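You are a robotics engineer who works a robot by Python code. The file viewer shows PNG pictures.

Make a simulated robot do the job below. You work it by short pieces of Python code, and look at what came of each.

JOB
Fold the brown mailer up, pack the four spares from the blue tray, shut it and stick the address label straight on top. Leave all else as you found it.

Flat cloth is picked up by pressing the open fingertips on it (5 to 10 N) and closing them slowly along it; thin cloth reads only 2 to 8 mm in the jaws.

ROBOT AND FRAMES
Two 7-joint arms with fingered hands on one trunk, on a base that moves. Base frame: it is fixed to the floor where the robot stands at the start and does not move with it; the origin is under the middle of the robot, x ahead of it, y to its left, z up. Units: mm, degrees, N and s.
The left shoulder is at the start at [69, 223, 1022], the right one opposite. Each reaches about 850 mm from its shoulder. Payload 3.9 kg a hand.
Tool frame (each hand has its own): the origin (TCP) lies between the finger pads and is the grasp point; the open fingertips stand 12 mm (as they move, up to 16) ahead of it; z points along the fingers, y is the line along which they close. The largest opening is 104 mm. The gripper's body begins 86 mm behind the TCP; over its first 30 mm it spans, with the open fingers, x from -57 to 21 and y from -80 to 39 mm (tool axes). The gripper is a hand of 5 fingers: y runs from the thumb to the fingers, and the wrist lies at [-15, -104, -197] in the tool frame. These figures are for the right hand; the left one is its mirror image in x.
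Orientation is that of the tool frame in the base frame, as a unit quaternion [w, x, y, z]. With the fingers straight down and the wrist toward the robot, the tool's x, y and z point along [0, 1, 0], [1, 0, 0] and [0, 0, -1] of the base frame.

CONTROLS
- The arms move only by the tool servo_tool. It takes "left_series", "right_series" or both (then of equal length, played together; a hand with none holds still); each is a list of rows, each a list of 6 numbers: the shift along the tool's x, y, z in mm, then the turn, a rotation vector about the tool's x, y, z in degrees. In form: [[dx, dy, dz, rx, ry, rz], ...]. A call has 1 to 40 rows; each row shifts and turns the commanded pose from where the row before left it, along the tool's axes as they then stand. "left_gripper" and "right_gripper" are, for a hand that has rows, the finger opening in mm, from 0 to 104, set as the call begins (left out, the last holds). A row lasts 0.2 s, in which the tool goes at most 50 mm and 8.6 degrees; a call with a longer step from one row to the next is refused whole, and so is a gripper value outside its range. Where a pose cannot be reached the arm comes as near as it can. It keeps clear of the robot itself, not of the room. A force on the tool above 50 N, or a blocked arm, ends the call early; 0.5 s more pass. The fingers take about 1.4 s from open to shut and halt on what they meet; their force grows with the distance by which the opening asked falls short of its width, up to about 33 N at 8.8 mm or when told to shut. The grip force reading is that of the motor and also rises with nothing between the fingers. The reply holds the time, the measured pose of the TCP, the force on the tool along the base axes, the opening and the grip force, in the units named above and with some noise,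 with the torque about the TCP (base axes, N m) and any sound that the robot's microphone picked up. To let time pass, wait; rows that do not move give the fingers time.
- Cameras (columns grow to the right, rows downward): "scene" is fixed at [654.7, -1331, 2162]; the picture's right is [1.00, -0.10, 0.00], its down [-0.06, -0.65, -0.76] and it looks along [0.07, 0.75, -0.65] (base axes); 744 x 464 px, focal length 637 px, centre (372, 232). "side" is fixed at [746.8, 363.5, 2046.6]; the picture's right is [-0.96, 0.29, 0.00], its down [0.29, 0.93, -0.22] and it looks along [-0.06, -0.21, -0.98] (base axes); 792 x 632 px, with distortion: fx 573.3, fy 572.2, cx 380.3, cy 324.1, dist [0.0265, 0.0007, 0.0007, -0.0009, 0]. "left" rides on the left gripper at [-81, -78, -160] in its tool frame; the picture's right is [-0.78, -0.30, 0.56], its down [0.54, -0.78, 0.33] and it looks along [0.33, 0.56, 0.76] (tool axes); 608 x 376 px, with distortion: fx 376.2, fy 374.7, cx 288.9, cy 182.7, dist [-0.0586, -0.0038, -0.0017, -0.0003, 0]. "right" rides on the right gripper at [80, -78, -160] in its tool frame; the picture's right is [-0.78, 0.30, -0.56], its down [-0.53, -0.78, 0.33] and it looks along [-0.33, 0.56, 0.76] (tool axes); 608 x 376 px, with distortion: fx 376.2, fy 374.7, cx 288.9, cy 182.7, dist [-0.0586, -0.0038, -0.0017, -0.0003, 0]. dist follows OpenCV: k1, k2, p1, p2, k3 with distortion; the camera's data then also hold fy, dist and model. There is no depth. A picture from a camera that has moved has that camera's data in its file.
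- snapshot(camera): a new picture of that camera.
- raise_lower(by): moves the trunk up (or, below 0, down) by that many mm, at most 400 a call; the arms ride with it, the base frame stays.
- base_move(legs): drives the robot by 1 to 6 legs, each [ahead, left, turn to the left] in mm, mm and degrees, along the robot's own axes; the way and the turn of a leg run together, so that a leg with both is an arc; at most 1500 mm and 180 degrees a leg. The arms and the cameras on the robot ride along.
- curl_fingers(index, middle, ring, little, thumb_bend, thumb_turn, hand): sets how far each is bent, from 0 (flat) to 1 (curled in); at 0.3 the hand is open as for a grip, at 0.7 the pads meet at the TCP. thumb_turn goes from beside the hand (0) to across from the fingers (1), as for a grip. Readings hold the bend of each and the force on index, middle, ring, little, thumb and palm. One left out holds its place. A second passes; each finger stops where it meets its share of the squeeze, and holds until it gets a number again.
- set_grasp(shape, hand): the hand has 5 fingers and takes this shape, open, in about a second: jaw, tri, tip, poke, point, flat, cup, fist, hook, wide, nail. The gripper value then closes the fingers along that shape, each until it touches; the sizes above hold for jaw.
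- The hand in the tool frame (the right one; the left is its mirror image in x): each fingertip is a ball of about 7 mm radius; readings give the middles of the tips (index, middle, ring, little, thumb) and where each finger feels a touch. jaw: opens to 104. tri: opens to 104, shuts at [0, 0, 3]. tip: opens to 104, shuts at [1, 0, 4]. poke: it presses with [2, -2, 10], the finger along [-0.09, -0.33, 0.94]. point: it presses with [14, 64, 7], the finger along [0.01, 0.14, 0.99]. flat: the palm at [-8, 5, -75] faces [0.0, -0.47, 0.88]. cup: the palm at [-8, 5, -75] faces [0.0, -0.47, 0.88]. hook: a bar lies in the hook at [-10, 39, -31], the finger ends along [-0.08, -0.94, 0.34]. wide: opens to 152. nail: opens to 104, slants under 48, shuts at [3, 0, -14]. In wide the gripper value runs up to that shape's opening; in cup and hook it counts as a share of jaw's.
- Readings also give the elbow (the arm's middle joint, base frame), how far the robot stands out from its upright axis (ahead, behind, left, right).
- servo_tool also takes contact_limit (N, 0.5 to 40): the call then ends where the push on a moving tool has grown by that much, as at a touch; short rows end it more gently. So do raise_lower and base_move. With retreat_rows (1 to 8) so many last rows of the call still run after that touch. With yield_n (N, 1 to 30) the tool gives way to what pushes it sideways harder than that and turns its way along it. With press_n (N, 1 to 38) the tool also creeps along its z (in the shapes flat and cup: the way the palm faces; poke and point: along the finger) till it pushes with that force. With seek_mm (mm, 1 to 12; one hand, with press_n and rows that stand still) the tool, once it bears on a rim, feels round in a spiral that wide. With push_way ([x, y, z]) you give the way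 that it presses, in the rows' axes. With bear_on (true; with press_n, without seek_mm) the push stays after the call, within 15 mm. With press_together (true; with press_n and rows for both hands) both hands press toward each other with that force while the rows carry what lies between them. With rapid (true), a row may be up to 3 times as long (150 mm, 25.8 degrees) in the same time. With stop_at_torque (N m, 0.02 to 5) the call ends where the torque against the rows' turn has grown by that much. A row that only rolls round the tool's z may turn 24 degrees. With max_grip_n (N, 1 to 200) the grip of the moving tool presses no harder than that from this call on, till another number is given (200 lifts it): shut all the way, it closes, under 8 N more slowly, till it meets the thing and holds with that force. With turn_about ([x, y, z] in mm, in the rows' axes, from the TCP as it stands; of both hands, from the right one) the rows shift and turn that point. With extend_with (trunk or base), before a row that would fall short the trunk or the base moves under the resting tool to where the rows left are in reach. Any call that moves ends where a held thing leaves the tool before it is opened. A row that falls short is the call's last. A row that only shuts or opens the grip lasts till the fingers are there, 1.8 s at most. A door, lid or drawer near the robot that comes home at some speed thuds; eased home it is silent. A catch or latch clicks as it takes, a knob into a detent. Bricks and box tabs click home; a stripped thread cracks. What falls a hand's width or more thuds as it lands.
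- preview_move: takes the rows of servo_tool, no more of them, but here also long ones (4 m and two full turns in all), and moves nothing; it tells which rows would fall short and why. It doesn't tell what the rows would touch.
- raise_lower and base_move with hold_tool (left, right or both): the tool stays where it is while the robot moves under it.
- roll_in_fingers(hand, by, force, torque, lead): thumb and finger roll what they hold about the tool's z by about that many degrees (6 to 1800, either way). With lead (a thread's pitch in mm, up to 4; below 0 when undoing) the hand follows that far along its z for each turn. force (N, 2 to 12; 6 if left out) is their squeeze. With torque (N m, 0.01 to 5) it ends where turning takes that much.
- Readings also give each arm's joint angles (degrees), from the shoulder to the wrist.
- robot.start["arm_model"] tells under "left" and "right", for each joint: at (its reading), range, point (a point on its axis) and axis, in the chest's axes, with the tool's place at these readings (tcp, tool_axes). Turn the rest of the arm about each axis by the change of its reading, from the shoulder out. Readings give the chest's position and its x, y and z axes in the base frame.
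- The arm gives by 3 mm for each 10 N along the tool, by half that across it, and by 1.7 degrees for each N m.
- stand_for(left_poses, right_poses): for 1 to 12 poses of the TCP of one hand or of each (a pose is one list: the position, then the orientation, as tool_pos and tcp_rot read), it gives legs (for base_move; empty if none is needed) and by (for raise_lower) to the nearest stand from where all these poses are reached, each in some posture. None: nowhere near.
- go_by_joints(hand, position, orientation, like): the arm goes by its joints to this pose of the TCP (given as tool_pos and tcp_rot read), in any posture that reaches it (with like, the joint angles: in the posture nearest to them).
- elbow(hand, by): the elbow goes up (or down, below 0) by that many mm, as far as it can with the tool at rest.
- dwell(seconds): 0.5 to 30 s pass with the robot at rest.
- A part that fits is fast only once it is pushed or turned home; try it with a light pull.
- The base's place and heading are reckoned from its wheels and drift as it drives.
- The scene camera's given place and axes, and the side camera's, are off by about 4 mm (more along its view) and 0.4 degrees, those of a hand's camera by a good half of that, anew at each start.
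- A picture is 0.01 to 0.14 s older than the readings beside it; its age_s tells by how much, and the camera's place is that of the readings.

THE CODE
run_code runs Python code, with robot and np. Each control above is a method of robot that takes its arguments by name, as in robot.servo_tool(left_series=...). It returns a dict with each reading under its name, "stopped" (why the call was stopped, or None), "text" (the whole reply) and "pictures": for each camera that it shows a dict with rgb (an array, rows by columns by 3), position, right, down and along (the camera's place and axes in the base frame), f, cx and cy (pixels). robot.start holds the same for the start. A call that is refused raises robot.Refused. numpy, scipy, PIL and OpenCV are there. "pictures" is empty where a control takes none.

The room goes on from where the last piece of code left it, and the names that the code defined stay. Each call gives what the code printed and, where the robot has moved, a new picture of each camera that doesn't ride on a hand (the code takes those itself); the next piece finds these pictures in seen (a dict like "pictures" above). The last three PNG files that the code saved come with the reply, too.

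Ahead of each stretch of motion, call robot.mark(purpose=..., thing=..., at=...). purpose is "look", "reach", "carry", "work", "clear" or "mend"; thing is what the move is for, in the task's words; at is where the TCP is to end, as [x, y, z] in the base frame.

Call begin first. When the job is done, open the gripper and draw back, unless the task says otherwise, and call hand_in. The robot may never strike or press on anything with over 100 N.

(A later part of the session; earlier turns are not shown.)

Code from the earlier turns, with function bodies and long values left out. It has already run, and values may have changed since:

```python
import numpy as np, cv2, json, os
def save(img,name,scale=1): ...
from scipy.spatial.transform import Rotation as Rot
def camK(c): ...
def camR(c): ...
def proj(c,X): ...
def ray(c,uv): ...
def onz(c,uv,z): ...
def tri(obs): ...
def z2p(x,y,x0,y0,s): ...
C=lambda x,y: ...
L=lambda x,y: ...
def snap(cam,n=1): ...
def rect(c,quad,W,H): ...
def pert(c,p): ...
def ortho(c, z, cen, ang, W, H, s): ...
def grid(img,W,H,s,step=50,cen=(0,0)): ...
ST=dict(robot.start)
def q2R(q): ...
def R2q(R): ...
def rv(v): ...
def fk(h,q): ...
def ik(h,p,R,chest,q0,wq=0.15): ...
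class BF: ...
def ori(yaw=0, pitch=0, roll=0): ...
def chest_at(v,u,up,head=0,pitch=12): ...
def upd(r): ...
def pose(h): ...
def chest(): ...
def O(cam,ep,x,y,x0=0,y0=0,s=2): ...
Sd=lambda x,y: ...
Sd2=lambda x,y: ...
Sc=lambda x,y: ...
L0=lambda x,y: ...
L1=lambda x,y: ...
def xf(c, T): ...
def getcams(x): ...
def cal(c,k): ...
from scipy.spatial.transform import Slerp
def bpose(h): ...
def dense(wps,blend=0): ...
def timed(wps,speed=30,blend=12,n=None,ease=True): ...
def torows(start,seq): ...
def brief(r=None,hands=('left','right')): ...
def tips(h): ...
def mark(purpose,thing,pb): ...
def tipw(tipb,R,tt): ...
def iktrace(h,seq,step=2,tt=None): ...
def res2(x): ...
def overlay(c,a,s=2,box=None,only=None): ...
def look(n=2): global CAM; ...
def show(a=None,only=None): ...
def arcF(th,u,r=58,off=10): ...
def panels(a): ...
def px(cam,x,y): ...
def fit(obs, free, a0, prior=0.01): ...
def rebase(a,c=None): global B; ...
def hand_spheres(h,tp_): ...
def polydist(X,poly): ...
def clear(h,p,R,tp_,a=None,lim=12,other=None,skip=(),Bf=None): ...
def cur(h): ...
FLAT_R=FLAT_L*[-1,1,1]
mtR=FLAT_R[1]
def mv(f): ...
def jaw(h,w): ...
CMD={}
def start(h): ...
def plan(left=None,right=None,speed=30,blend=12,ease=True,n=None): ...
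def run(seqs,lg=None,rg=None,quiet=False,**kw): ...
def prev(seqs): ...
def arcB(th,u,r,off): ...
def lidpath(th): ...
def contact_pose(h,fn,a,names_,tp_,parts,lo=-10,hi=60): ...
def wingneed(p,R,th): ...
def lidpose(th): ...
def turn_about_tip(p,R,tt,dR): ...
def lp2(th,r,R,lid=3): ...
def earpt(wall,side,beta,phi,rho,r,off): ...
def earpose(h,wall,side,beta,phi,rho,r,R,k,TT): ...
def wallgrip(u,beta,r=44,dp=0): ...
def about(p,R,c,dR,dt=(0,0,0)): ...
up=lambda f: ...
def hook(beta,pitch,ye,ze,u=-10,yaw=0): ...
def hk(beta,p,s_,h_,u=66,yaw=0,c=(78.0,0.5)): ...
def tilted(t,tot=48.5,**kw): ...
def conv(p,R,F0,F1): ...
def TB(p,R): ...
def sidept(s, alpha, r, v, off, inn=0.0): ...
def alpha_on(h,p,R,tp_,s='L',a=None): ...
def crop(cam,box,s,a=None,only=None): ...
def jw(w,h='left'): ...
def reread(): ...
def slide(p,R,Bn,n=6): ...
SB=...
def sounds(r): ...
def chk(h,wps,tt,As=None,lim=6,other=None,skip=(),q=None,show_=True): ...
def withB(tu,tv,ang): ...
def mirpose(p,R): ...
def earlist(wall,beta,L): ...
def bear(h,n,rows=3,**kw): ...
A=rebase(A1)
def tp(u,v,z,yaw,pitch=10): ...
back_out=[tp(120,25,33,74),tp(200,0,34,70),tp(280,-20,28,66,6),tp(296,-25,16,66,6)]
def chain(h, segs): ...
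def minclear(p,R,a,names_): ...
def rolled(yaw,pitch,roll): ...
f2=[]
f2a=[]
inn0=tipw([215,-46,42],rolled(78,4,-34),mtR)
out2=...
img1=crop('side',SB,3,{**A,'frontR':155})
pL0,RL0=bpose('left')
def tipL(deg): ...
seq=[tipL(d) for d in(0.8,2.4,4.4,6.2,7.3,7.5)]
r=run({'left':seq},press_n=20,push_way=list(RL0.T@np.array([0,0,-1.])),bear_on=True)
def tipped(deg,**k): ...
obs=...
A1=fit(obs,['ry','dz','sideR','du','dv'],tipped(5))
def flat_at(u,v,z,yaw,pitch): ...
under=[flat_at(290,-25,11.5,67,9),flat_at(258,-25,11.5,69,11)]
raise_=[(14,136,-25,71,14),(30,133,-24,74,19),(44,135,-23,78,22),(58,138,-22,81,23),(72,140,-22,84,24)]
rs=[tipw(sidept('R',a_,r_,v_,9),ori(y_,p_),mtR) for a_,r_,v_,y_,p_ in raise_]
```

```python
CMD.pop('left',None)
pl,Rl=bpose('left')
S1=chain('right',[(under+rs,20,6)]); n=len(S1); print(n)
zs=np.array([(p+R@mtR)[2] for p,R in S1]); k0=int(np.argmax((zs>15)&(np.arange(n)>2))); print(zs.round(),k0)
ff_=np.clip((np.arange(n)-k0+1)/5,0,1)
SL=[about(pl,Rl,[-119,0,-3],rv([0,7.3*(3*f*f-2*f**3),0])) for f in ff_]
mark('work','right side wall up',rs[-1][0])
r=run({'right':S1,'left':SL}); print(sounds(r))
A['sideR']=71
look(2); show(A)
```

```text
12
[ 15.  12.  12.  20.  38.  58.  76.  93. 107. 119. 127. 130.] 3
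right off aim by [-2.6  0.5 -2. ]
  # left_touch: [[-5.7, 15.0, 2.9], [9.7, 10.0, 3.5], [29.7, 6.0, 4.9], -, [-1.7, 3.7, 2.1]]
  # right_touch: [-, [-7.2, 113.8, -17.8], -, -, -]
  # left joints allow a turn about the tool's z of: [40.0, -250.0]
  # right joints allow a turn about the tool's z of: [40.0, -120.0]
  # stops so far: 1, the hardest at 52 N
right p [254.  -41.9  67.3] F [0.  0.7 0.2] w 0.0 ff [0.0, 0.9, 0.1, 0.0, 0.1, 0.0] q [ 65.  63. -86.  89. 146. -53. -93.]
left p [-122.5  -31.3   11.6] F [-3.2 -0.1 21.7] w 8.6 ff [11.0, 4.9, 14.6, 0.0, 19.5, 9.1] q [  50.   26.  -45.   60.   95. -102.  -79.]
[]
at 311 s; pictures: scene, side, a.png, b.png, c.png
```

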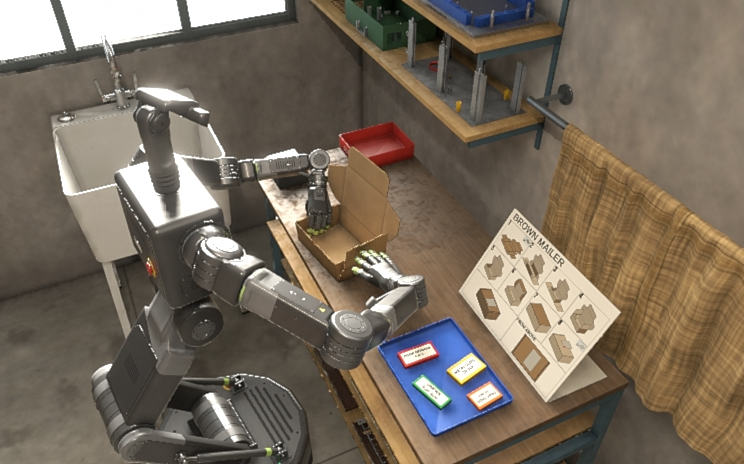

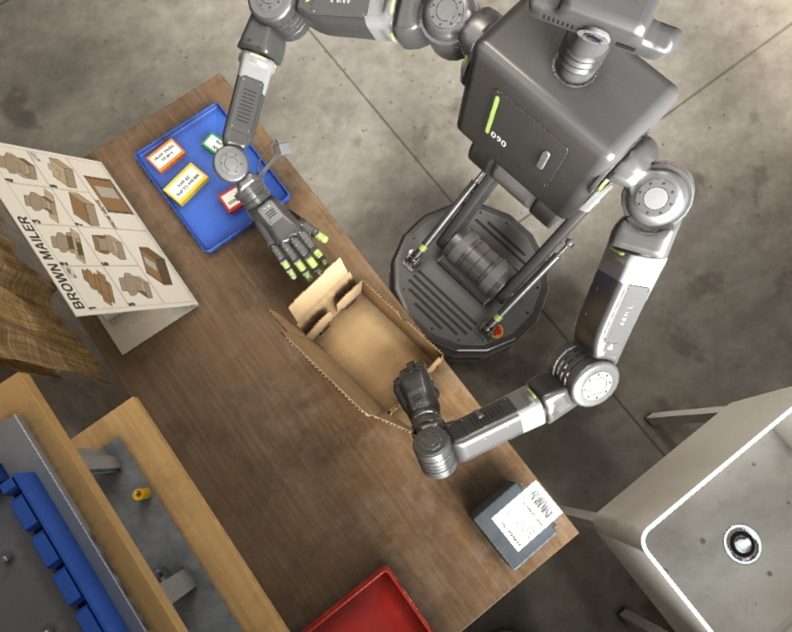

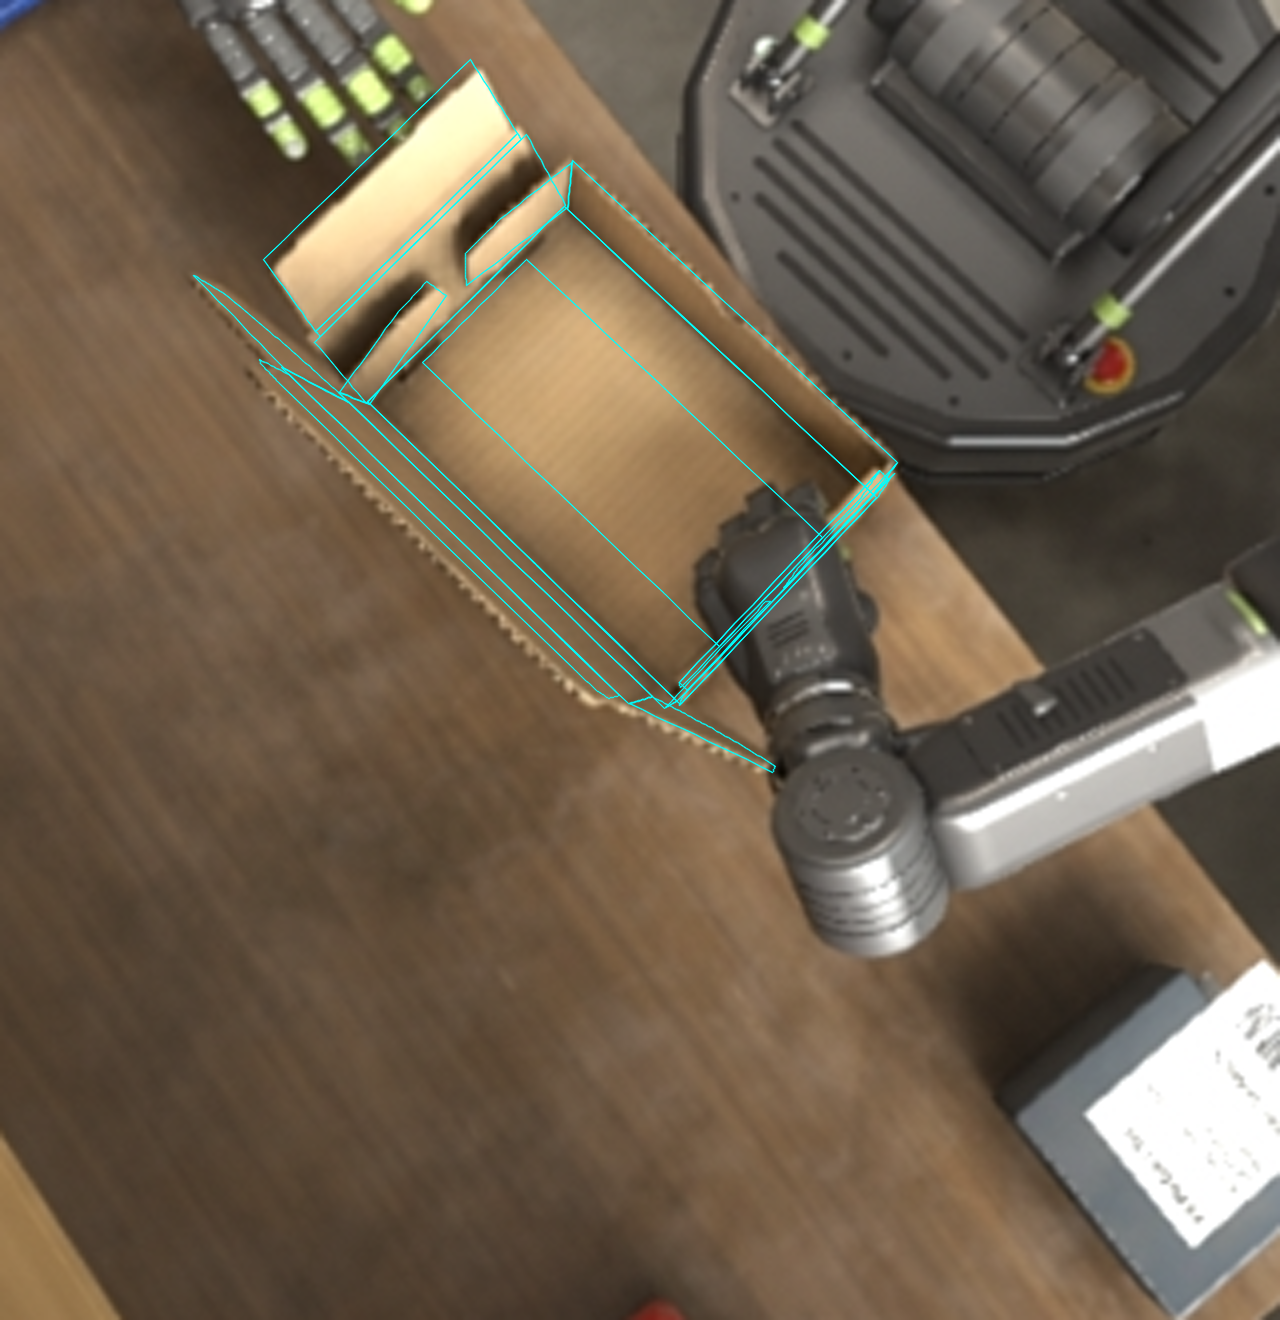

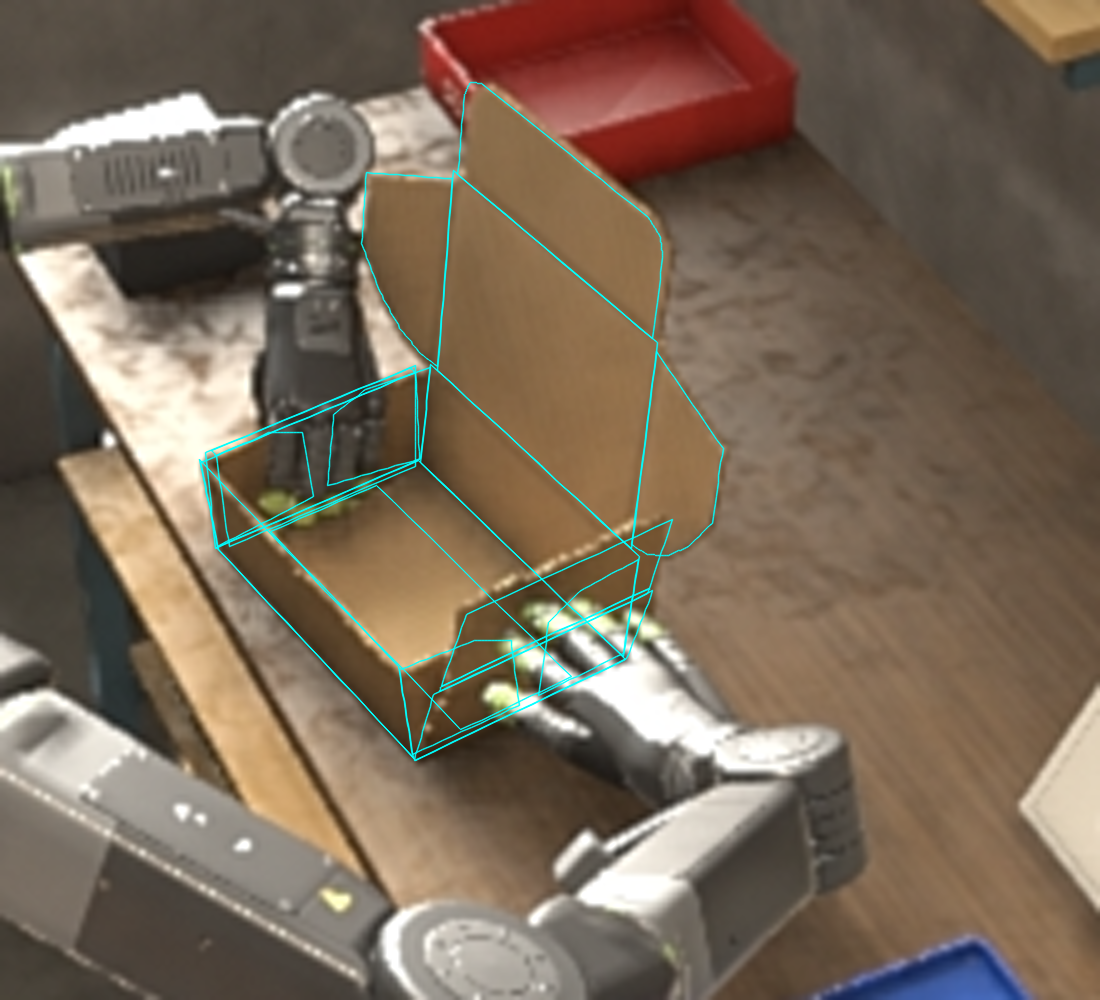

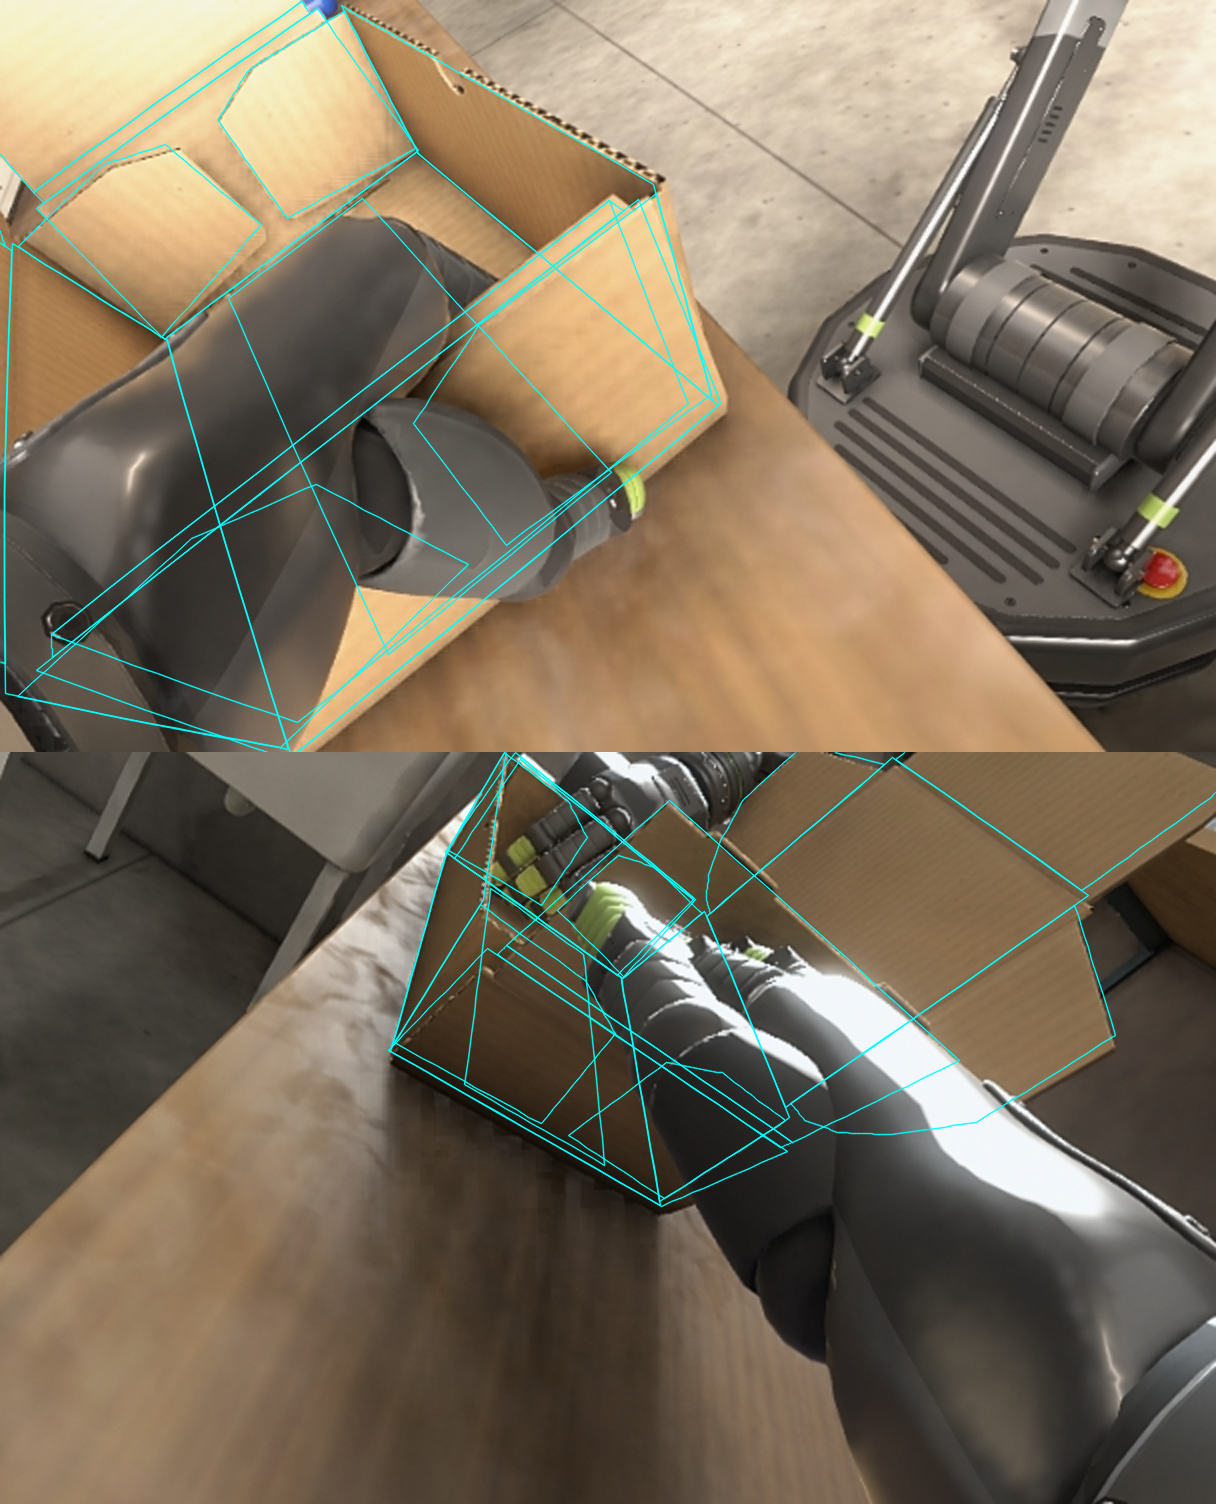

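```python
J104=jw(104,'right'); J50=jw(50,'right'); print(J104.round(),J50.round(),sep='\n')
def flappt(inn,r,v,off,alpha=90):
    a=np.radians(alpha); i1=np.radians(inn/2); i2=np.radians(inn)
    x=78.5*np.cos(a)+6*np.cos(a+i1)+r*np.cos(a+i2)+off*np.sin(a+i2); z=-1.5+78.5*np.sin(a)+6*np.sin(a+i1)+r*np.sin(a+i2)-off*np.cos(a+i2)
    return np.array([117.5+x,v,z])
def Rr_(yaw,pitch,roll): return rv([-roll,0,0])@ori(yaw,pitch)
st1=[];st1a=[]
for al,inn,r_,yaw,pitch,roll in[(64,0,44,86,25,0),(78,0,50,88,26,0),(90,2,54,89,26,0),(90,20,54,90,26,2),(90,45,54,90,25,6),(90,70,55,90,22,11),(90,95,56,90,17,16)]:
    R=Rr_(yaw,pitch,roll); a={**A,'sideR':al,'inR':inn,'frontR':max(84,al),'backR':max(81,al)}
    w,off=contact_pose('right',lambda off:tipw(flappt(inn,r_,-24,off,al),R,J104[1]),a,['inR'],J104,['index','middle','ring','little'],lo=0,hi=40)
    st1.append(w); st1a.append(a); print(al,inn,off,(J104@w[1].T+w[0]).round().astype(int).tolist())
q=chk('right',st1,J104,st1a,lim=12,other=cur('left'))
for w_,u,z,pitch in((76,93,52,11),(50,93,41,7),(28,104,35,7),(9,120,28,7)):
    R=Rr_(91,pitch,21); J=jw(w_,'right'); p=np.array([u,-35,z]); X=J@R.T+p
    nm,Cc,rr=hand_spheres('right',J); Y=Cc@R.T+p; m=np.array([not n.startswith('thumb') for n in nm])
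    for inn in range(60,181):
        if (polydist(Y[m],panels({**A,'sideR':90,'inR':inn})['inR'])-rr[m]-1.5).min()>=0 and inn>100: break
    print(w_,'inn',inn,X.round().astype(int).tolist(),clear('right',p,R,J,{**A,'sideR':90,'inR':inn,'frontR':90,'backR':90},lim=12))
```

```text
[[  6.  59.   3.]
 [-12.  63.   3.]
 [-28.  66.  -3.]
 [-44.  58. -20.]
 [ 10. -53.   4.]]
[[  6.  31.   4.]
 [-11.  35.   5.]
 [-27.  31.   1.]
 [-43.  32. -12.]
 [  0. -30.   3.]]
64 0 13.5 [[188, -42, 107], [186, -24, 108], [186, -7, 115], [203, 7, 127], [289, -53, 58]]
78 0 9.5 [[158, -42, 127], [155, -24, 128], [155, -7, 135], [171, 8, 147], [258, -49, 76]]
90 2 8.5 [[127, -42, 136], [124, -24, 137], [124, -7, 144], [139, 8, 156], [228, -48, 86]]
90 20 9.0 [[110, -42, 136], [106, -24, 137], [106, -7, 143], [121, 9, 155], [210, -47, 86]]
90 45 9.5 [[87, -42, 128], [84, -24, 127], [83, -7, 133], [98, 10, 143], [189, -51, 80]]
90 70 10.0 [[70, -41, 112], [66, -24, 110], [65, -7, 114], [79, 12, 124], [173, -54, 71]]
90 95 10.5 [[60, -41, 91], [56, -24, 87], [55, -6, 89], [68, 13, 98], [167, -54, 59]]
0 [243 -40  84] q [ 45  58 -54  89 128 -64 -81] err 0 0 elb [ 524 -320  252] {'middle/inR': 0, 'middle_tip/inR': 0, 'ring_tip/inR': 3, 'ring/inR': 3, 'index_tip/inR': 9, 'index/inR': 11}
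1 [212 -38 103] q [ 40  51 -41  91 119 -69 -73] err 0 0 elb [ 501 -312  218] {'ring_tip/inR': 0, 'middle_tip/inR': 1, 'middle/inR': 2, 'ring/inR': 5, 'index_tip/inR': 5}
2 [182 -37 113] q [ 39  46 -37  93 113 -71 -67] err 0 0 elb [ 482 -300  202] {'ring_tip/inR': 0, 'middle_tip/inR': 0, 'index_tip/inR': 3, 'middle/inR': 6, 'ring/inR': 10}
3 [164 -36 113] q [ 40  43 -37  92 111 -73 -65] err 0 0 elb [ 468 -289  195] {'middle_tip/inR': 0, 'ring_tip/inR': 1, 'index_tip/inR': 3}
4 [142 -38 105] q [ 42  40 -40  90 109 -73 -60] err 0 0 elb [ 454 -277  191] {'middle_tip/inR': 0, 'index_tip/inR': 2, 'ring_tip/inR': 3}
5 [125 -39  92] q [ 45  37 -45  87 108 -73 -56] err 0 0 elb [ 441 -261  194] {'middle_tip/inR': 0, 'ring_tip/inR': 2, 'index_tip/inR': 3}
6 [117 -39  75] q [ 49  35 -51  83 107 -75 -52] err 0 0 elb [ 429 -241  203] {'middle_tip/inR': 0, 'ring_tip/inR': 2, 'index_tip/inR': 3, 'little_tip/inR': 10}
76 inn 123 [[49, -40, 59], [46, -24, 52], [48, -7, 51], [50, 13, 58], [137, -39, 41]] {'ring_tip/inR': 0, 'middle_tip/inR': 2, 'little_tip/inR': 5, 'index_tip/inR': 6, 'thumb_tip/sideR': 10}
50 inn 141 [[62, -41, 43], [57, -25, 37], [62, -9, 35], [62, 10, 40], [123, -37, 35]] {'thumb_tip/sideR': -4, 'thumb_tip/frontR': -2, 'ring_tip/inR': 1, 'little_tip/inR': 4, 'thumb/sideR': 5, 'middle_tip/inR': 5}
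28 inn 161 [[83, -41, 36], [80, -25, 30], [83, -9, 27], [84, 10, 33], [123, -37, 30]] {'thumb_tip/sideR': -4, 'thumb_tip/frontR': -1, 'ring_tip/inR': 0, 'little_tip/inR': 2, 'index_tip/inR': 4, 'middle_tip/inR': 4}
9 inn 180 [[108, -42, 28], [107, -26, 22], [108, -10, 20], [107, 9, 26], [131, -36, 24]] {'little/spineR': -8, 'little/inR': -7, 'little/backR': -6, 'little/sideR': -6, 'index_tip/inR': -6, 'little_tip/inR': -5}
at 311 s; pictures: none, as the robot has not moved
```

```python
mark('work','right inner flap, rolled over',st1[-1][0])
r=upd(robot.set_grasp(shape='jaw',hand='right')); CMD.pop('right',None)
print(np.array(ST['right_fingertips']).round(), ST['right_gripper_width'])
S={'right':chain('right',[(st1,20,6)])}; print(len(S['right']))
r=run(S,max_grip_n=200) if False else run(S)
print(sounds(r)); print(tips('right').round())
A.update(sideR=90,inR=95,frontR=90,backR=90)
look(2); show(A)
```

```text
[[  6.  55.   4.]
 [-11.  60.   4.]
 [-28.  64.  -1.]
 [-44.  57. -20.]
 [  8. -53.   4.]] 98.9
12
  # left_touch: [[-6.6, 15.0, 3.2], [10.0, 10.2, 2.2], [29.6, 6.0, 5.2], -, [-1.0, 3.9, 2.2]]
  # right_touch: [-, [-15.6, 64.1, 10.4], [-29.4, 59.9, 6.5], -, -]
  # right joints allow a turn about the tool's z of: [50.0, -120.0]
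  # stops so far: 1, the hardest at 52 N
right p [117.3 -39.6  75.3] F [0.3 0.7 1.7] w 103.3 ff [0.1, 0.6, 1.2, 0.0, 0.0, 0.0] q [ 74.  42. -93.  83. 138. -56. -67.]
[]
[[ 64. -42.  89.]
 [ 58. -25.  87.]
 [ 60.  -9.  86.]
 [ 69.  12.  97.]
 [174. -45.  56.]]
at 315 s; pictures: scene, side, a.png, b.png, c.png
```

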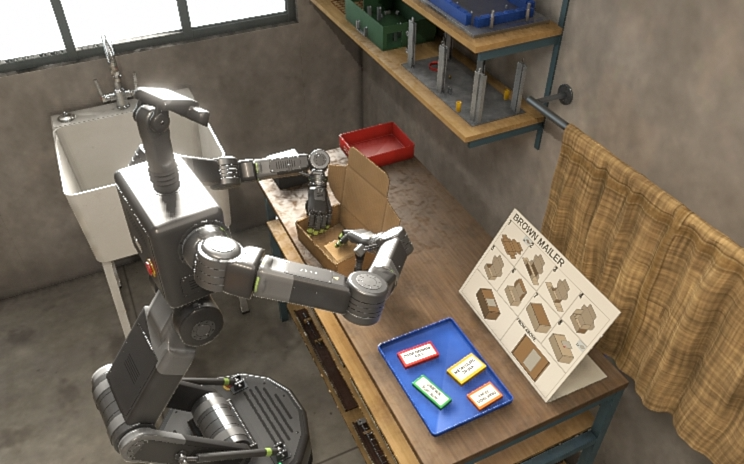

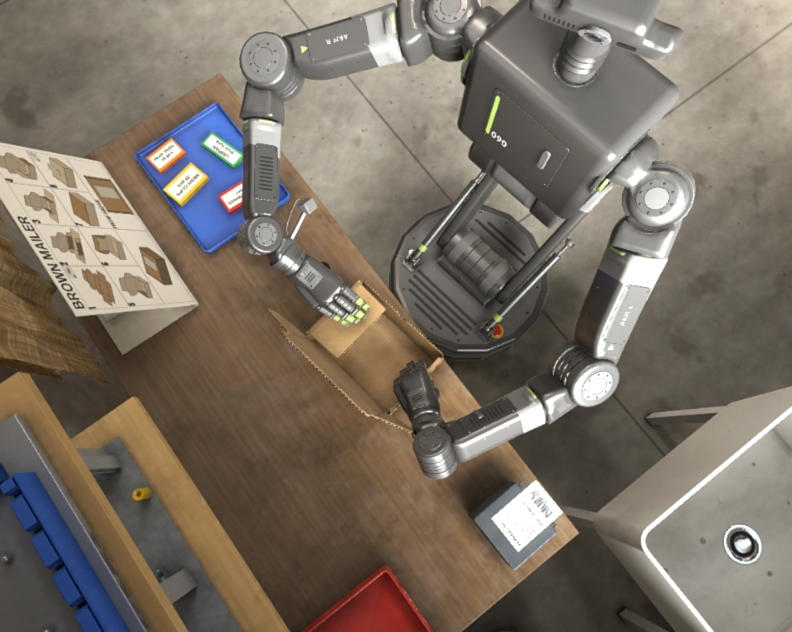

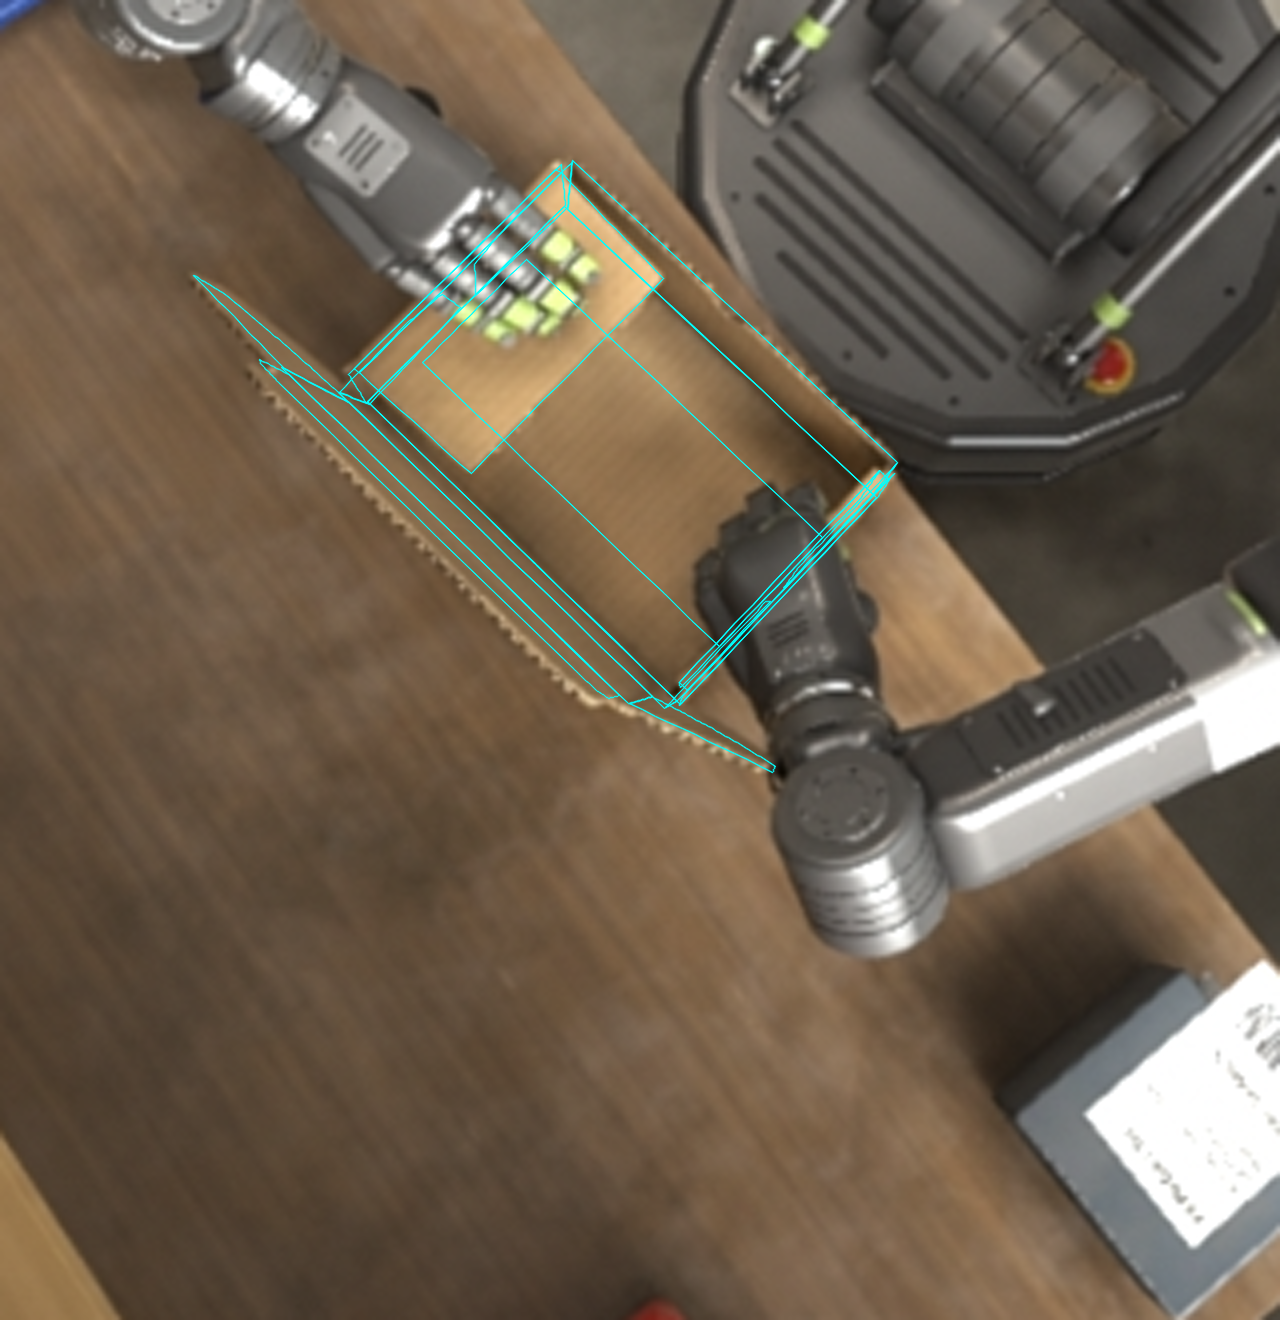

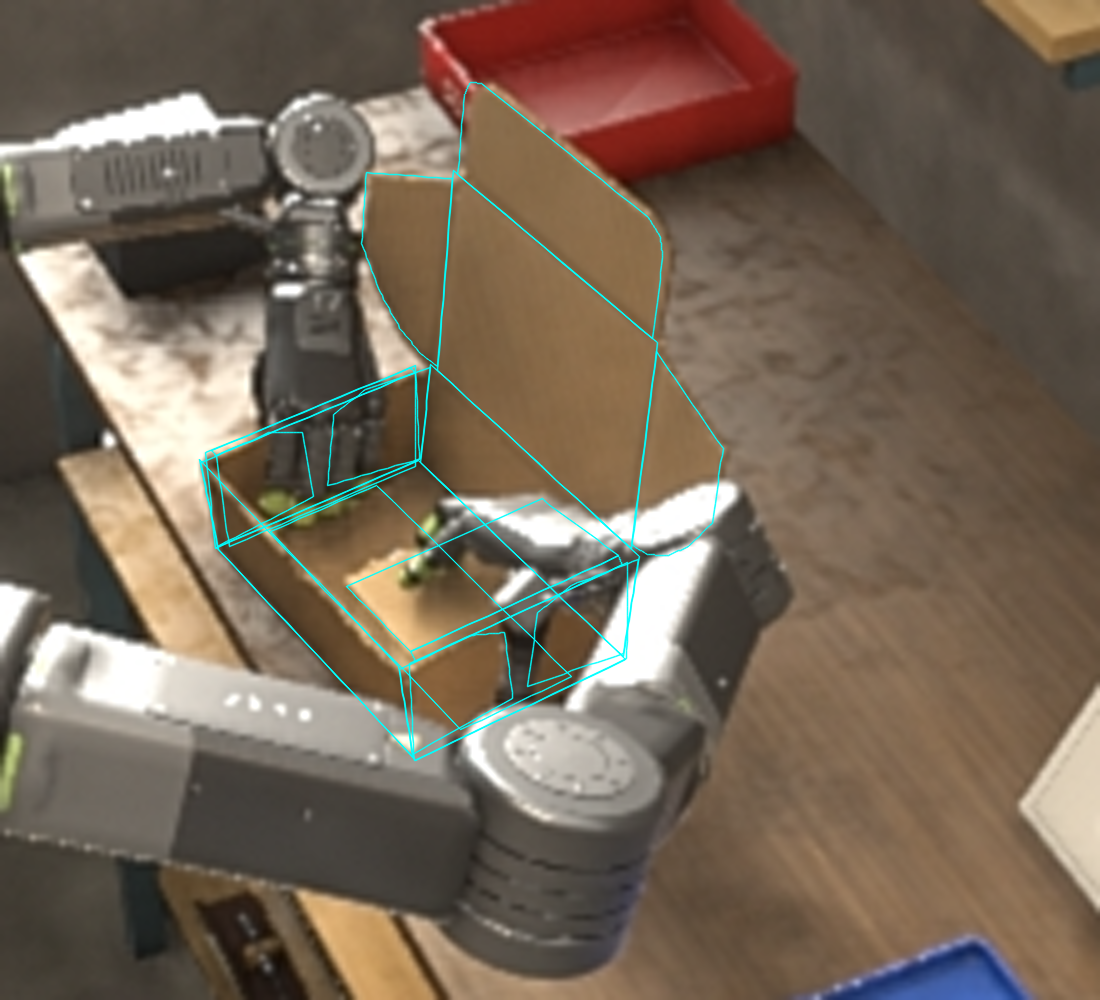

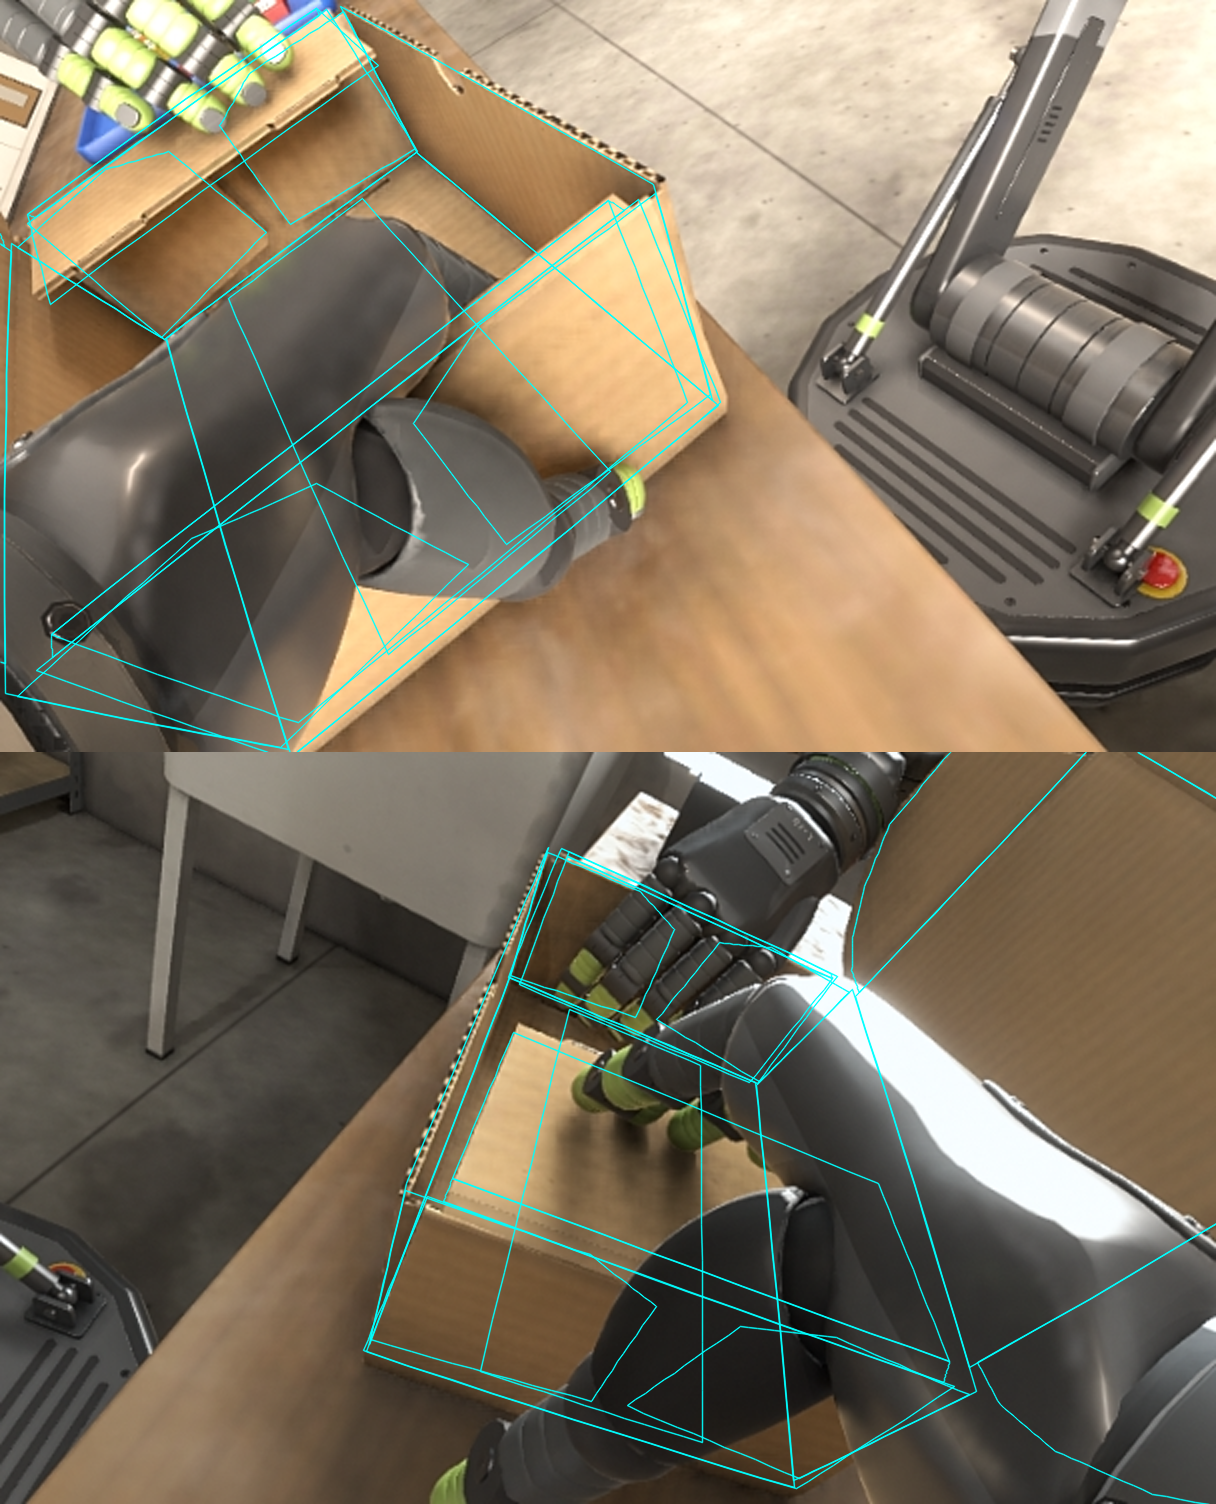

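```python
p0,R0=start('right')
R2=Rr_(91,7,21); p2=np.array([96.5,-35,42.])
sl_=Slerp([0,1],Rot.from_matrix([R0,R2]))
seq=[]
for f,w_,inn in((0.27,89,106),(0.54,75,117),(0.8,61,128),(1,52,136)):
    R=sl_(f).as_matrix(); J=jw(w_,'right'); t=flappt(inn,58+5*f,-24.5,9.5)
    seq.append(tipw(t,R,(J[1]+J[2])/2+[8,0,0])); print(seq[-1][0].round(1),(J@R.T+seq[-1][0]).round().astype(int).tolist())
seq[-1]=(p2,R2)
mark('work','right inner flap, rolled down',p2)
r=run({'right':seq+[seq[-1]]},rg=52,max_grip_n=24); print(sounds(r)); print(tips('right').round())
A.update(inR=138,spR=15)
look(2); show(A); save(crop('right',(150,120,400,330),5),'b.png')
```

```text
[104.3 -38.3  65.9] [[53, -41, 77], [53, -25, 71], [53, -8, 71], [58, 12, 80], [154, -44, 51]]
[ 98.8 -36.8  58. ] [[55, -41, 65], [53, -25, 59], [55, -9, 58], [57, 11, 66], [142, -40, 46]]
[ 95.9 -35.5  49.4] [[60, -42, 53], [55, -25, 47], [59, -9, 46], [59, 11, 51], [132, -38, 41]]
[ 95.5 -34.9  43. ] [[63, -41, 45], [59, -25, 39], [63, -9, 37], [63, 11, 42], [127, -37, 37]]
  # left_touch: [[-6.5, 15.0, 3.6], [9.9, 9.9, 4.3], [29.2, 5.8, 5.3], -, [-1.3, 4.2, 1.8]]
  # right_touch: [-, [-14.5, 34.0, 11.4], -, -, [0.4, -23.9, 3.8]]
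  # right joints allow a turn about the tool's z of: [60.0, -70.0]
  # stops so far: 1, the hardest at 52 N
right p [ 96.  -34.3  42.7] F [-0.   0.4  0.6] w 50.2 ff [0.2, 1.8, 0.1, 0.1, 2.4, 0.0] q [ 77.  31. -99.  73. 135. -62. -62.]
[]
[[ 64. -41.  45.]
 [ 60. -25.  40.]
 [ 50.  -9.  39.]
 [ 62.  10.  43.]
 [127. -35.  36.]]
at 317 s; pictures: scene, side, a.png, c.png, b.png
```

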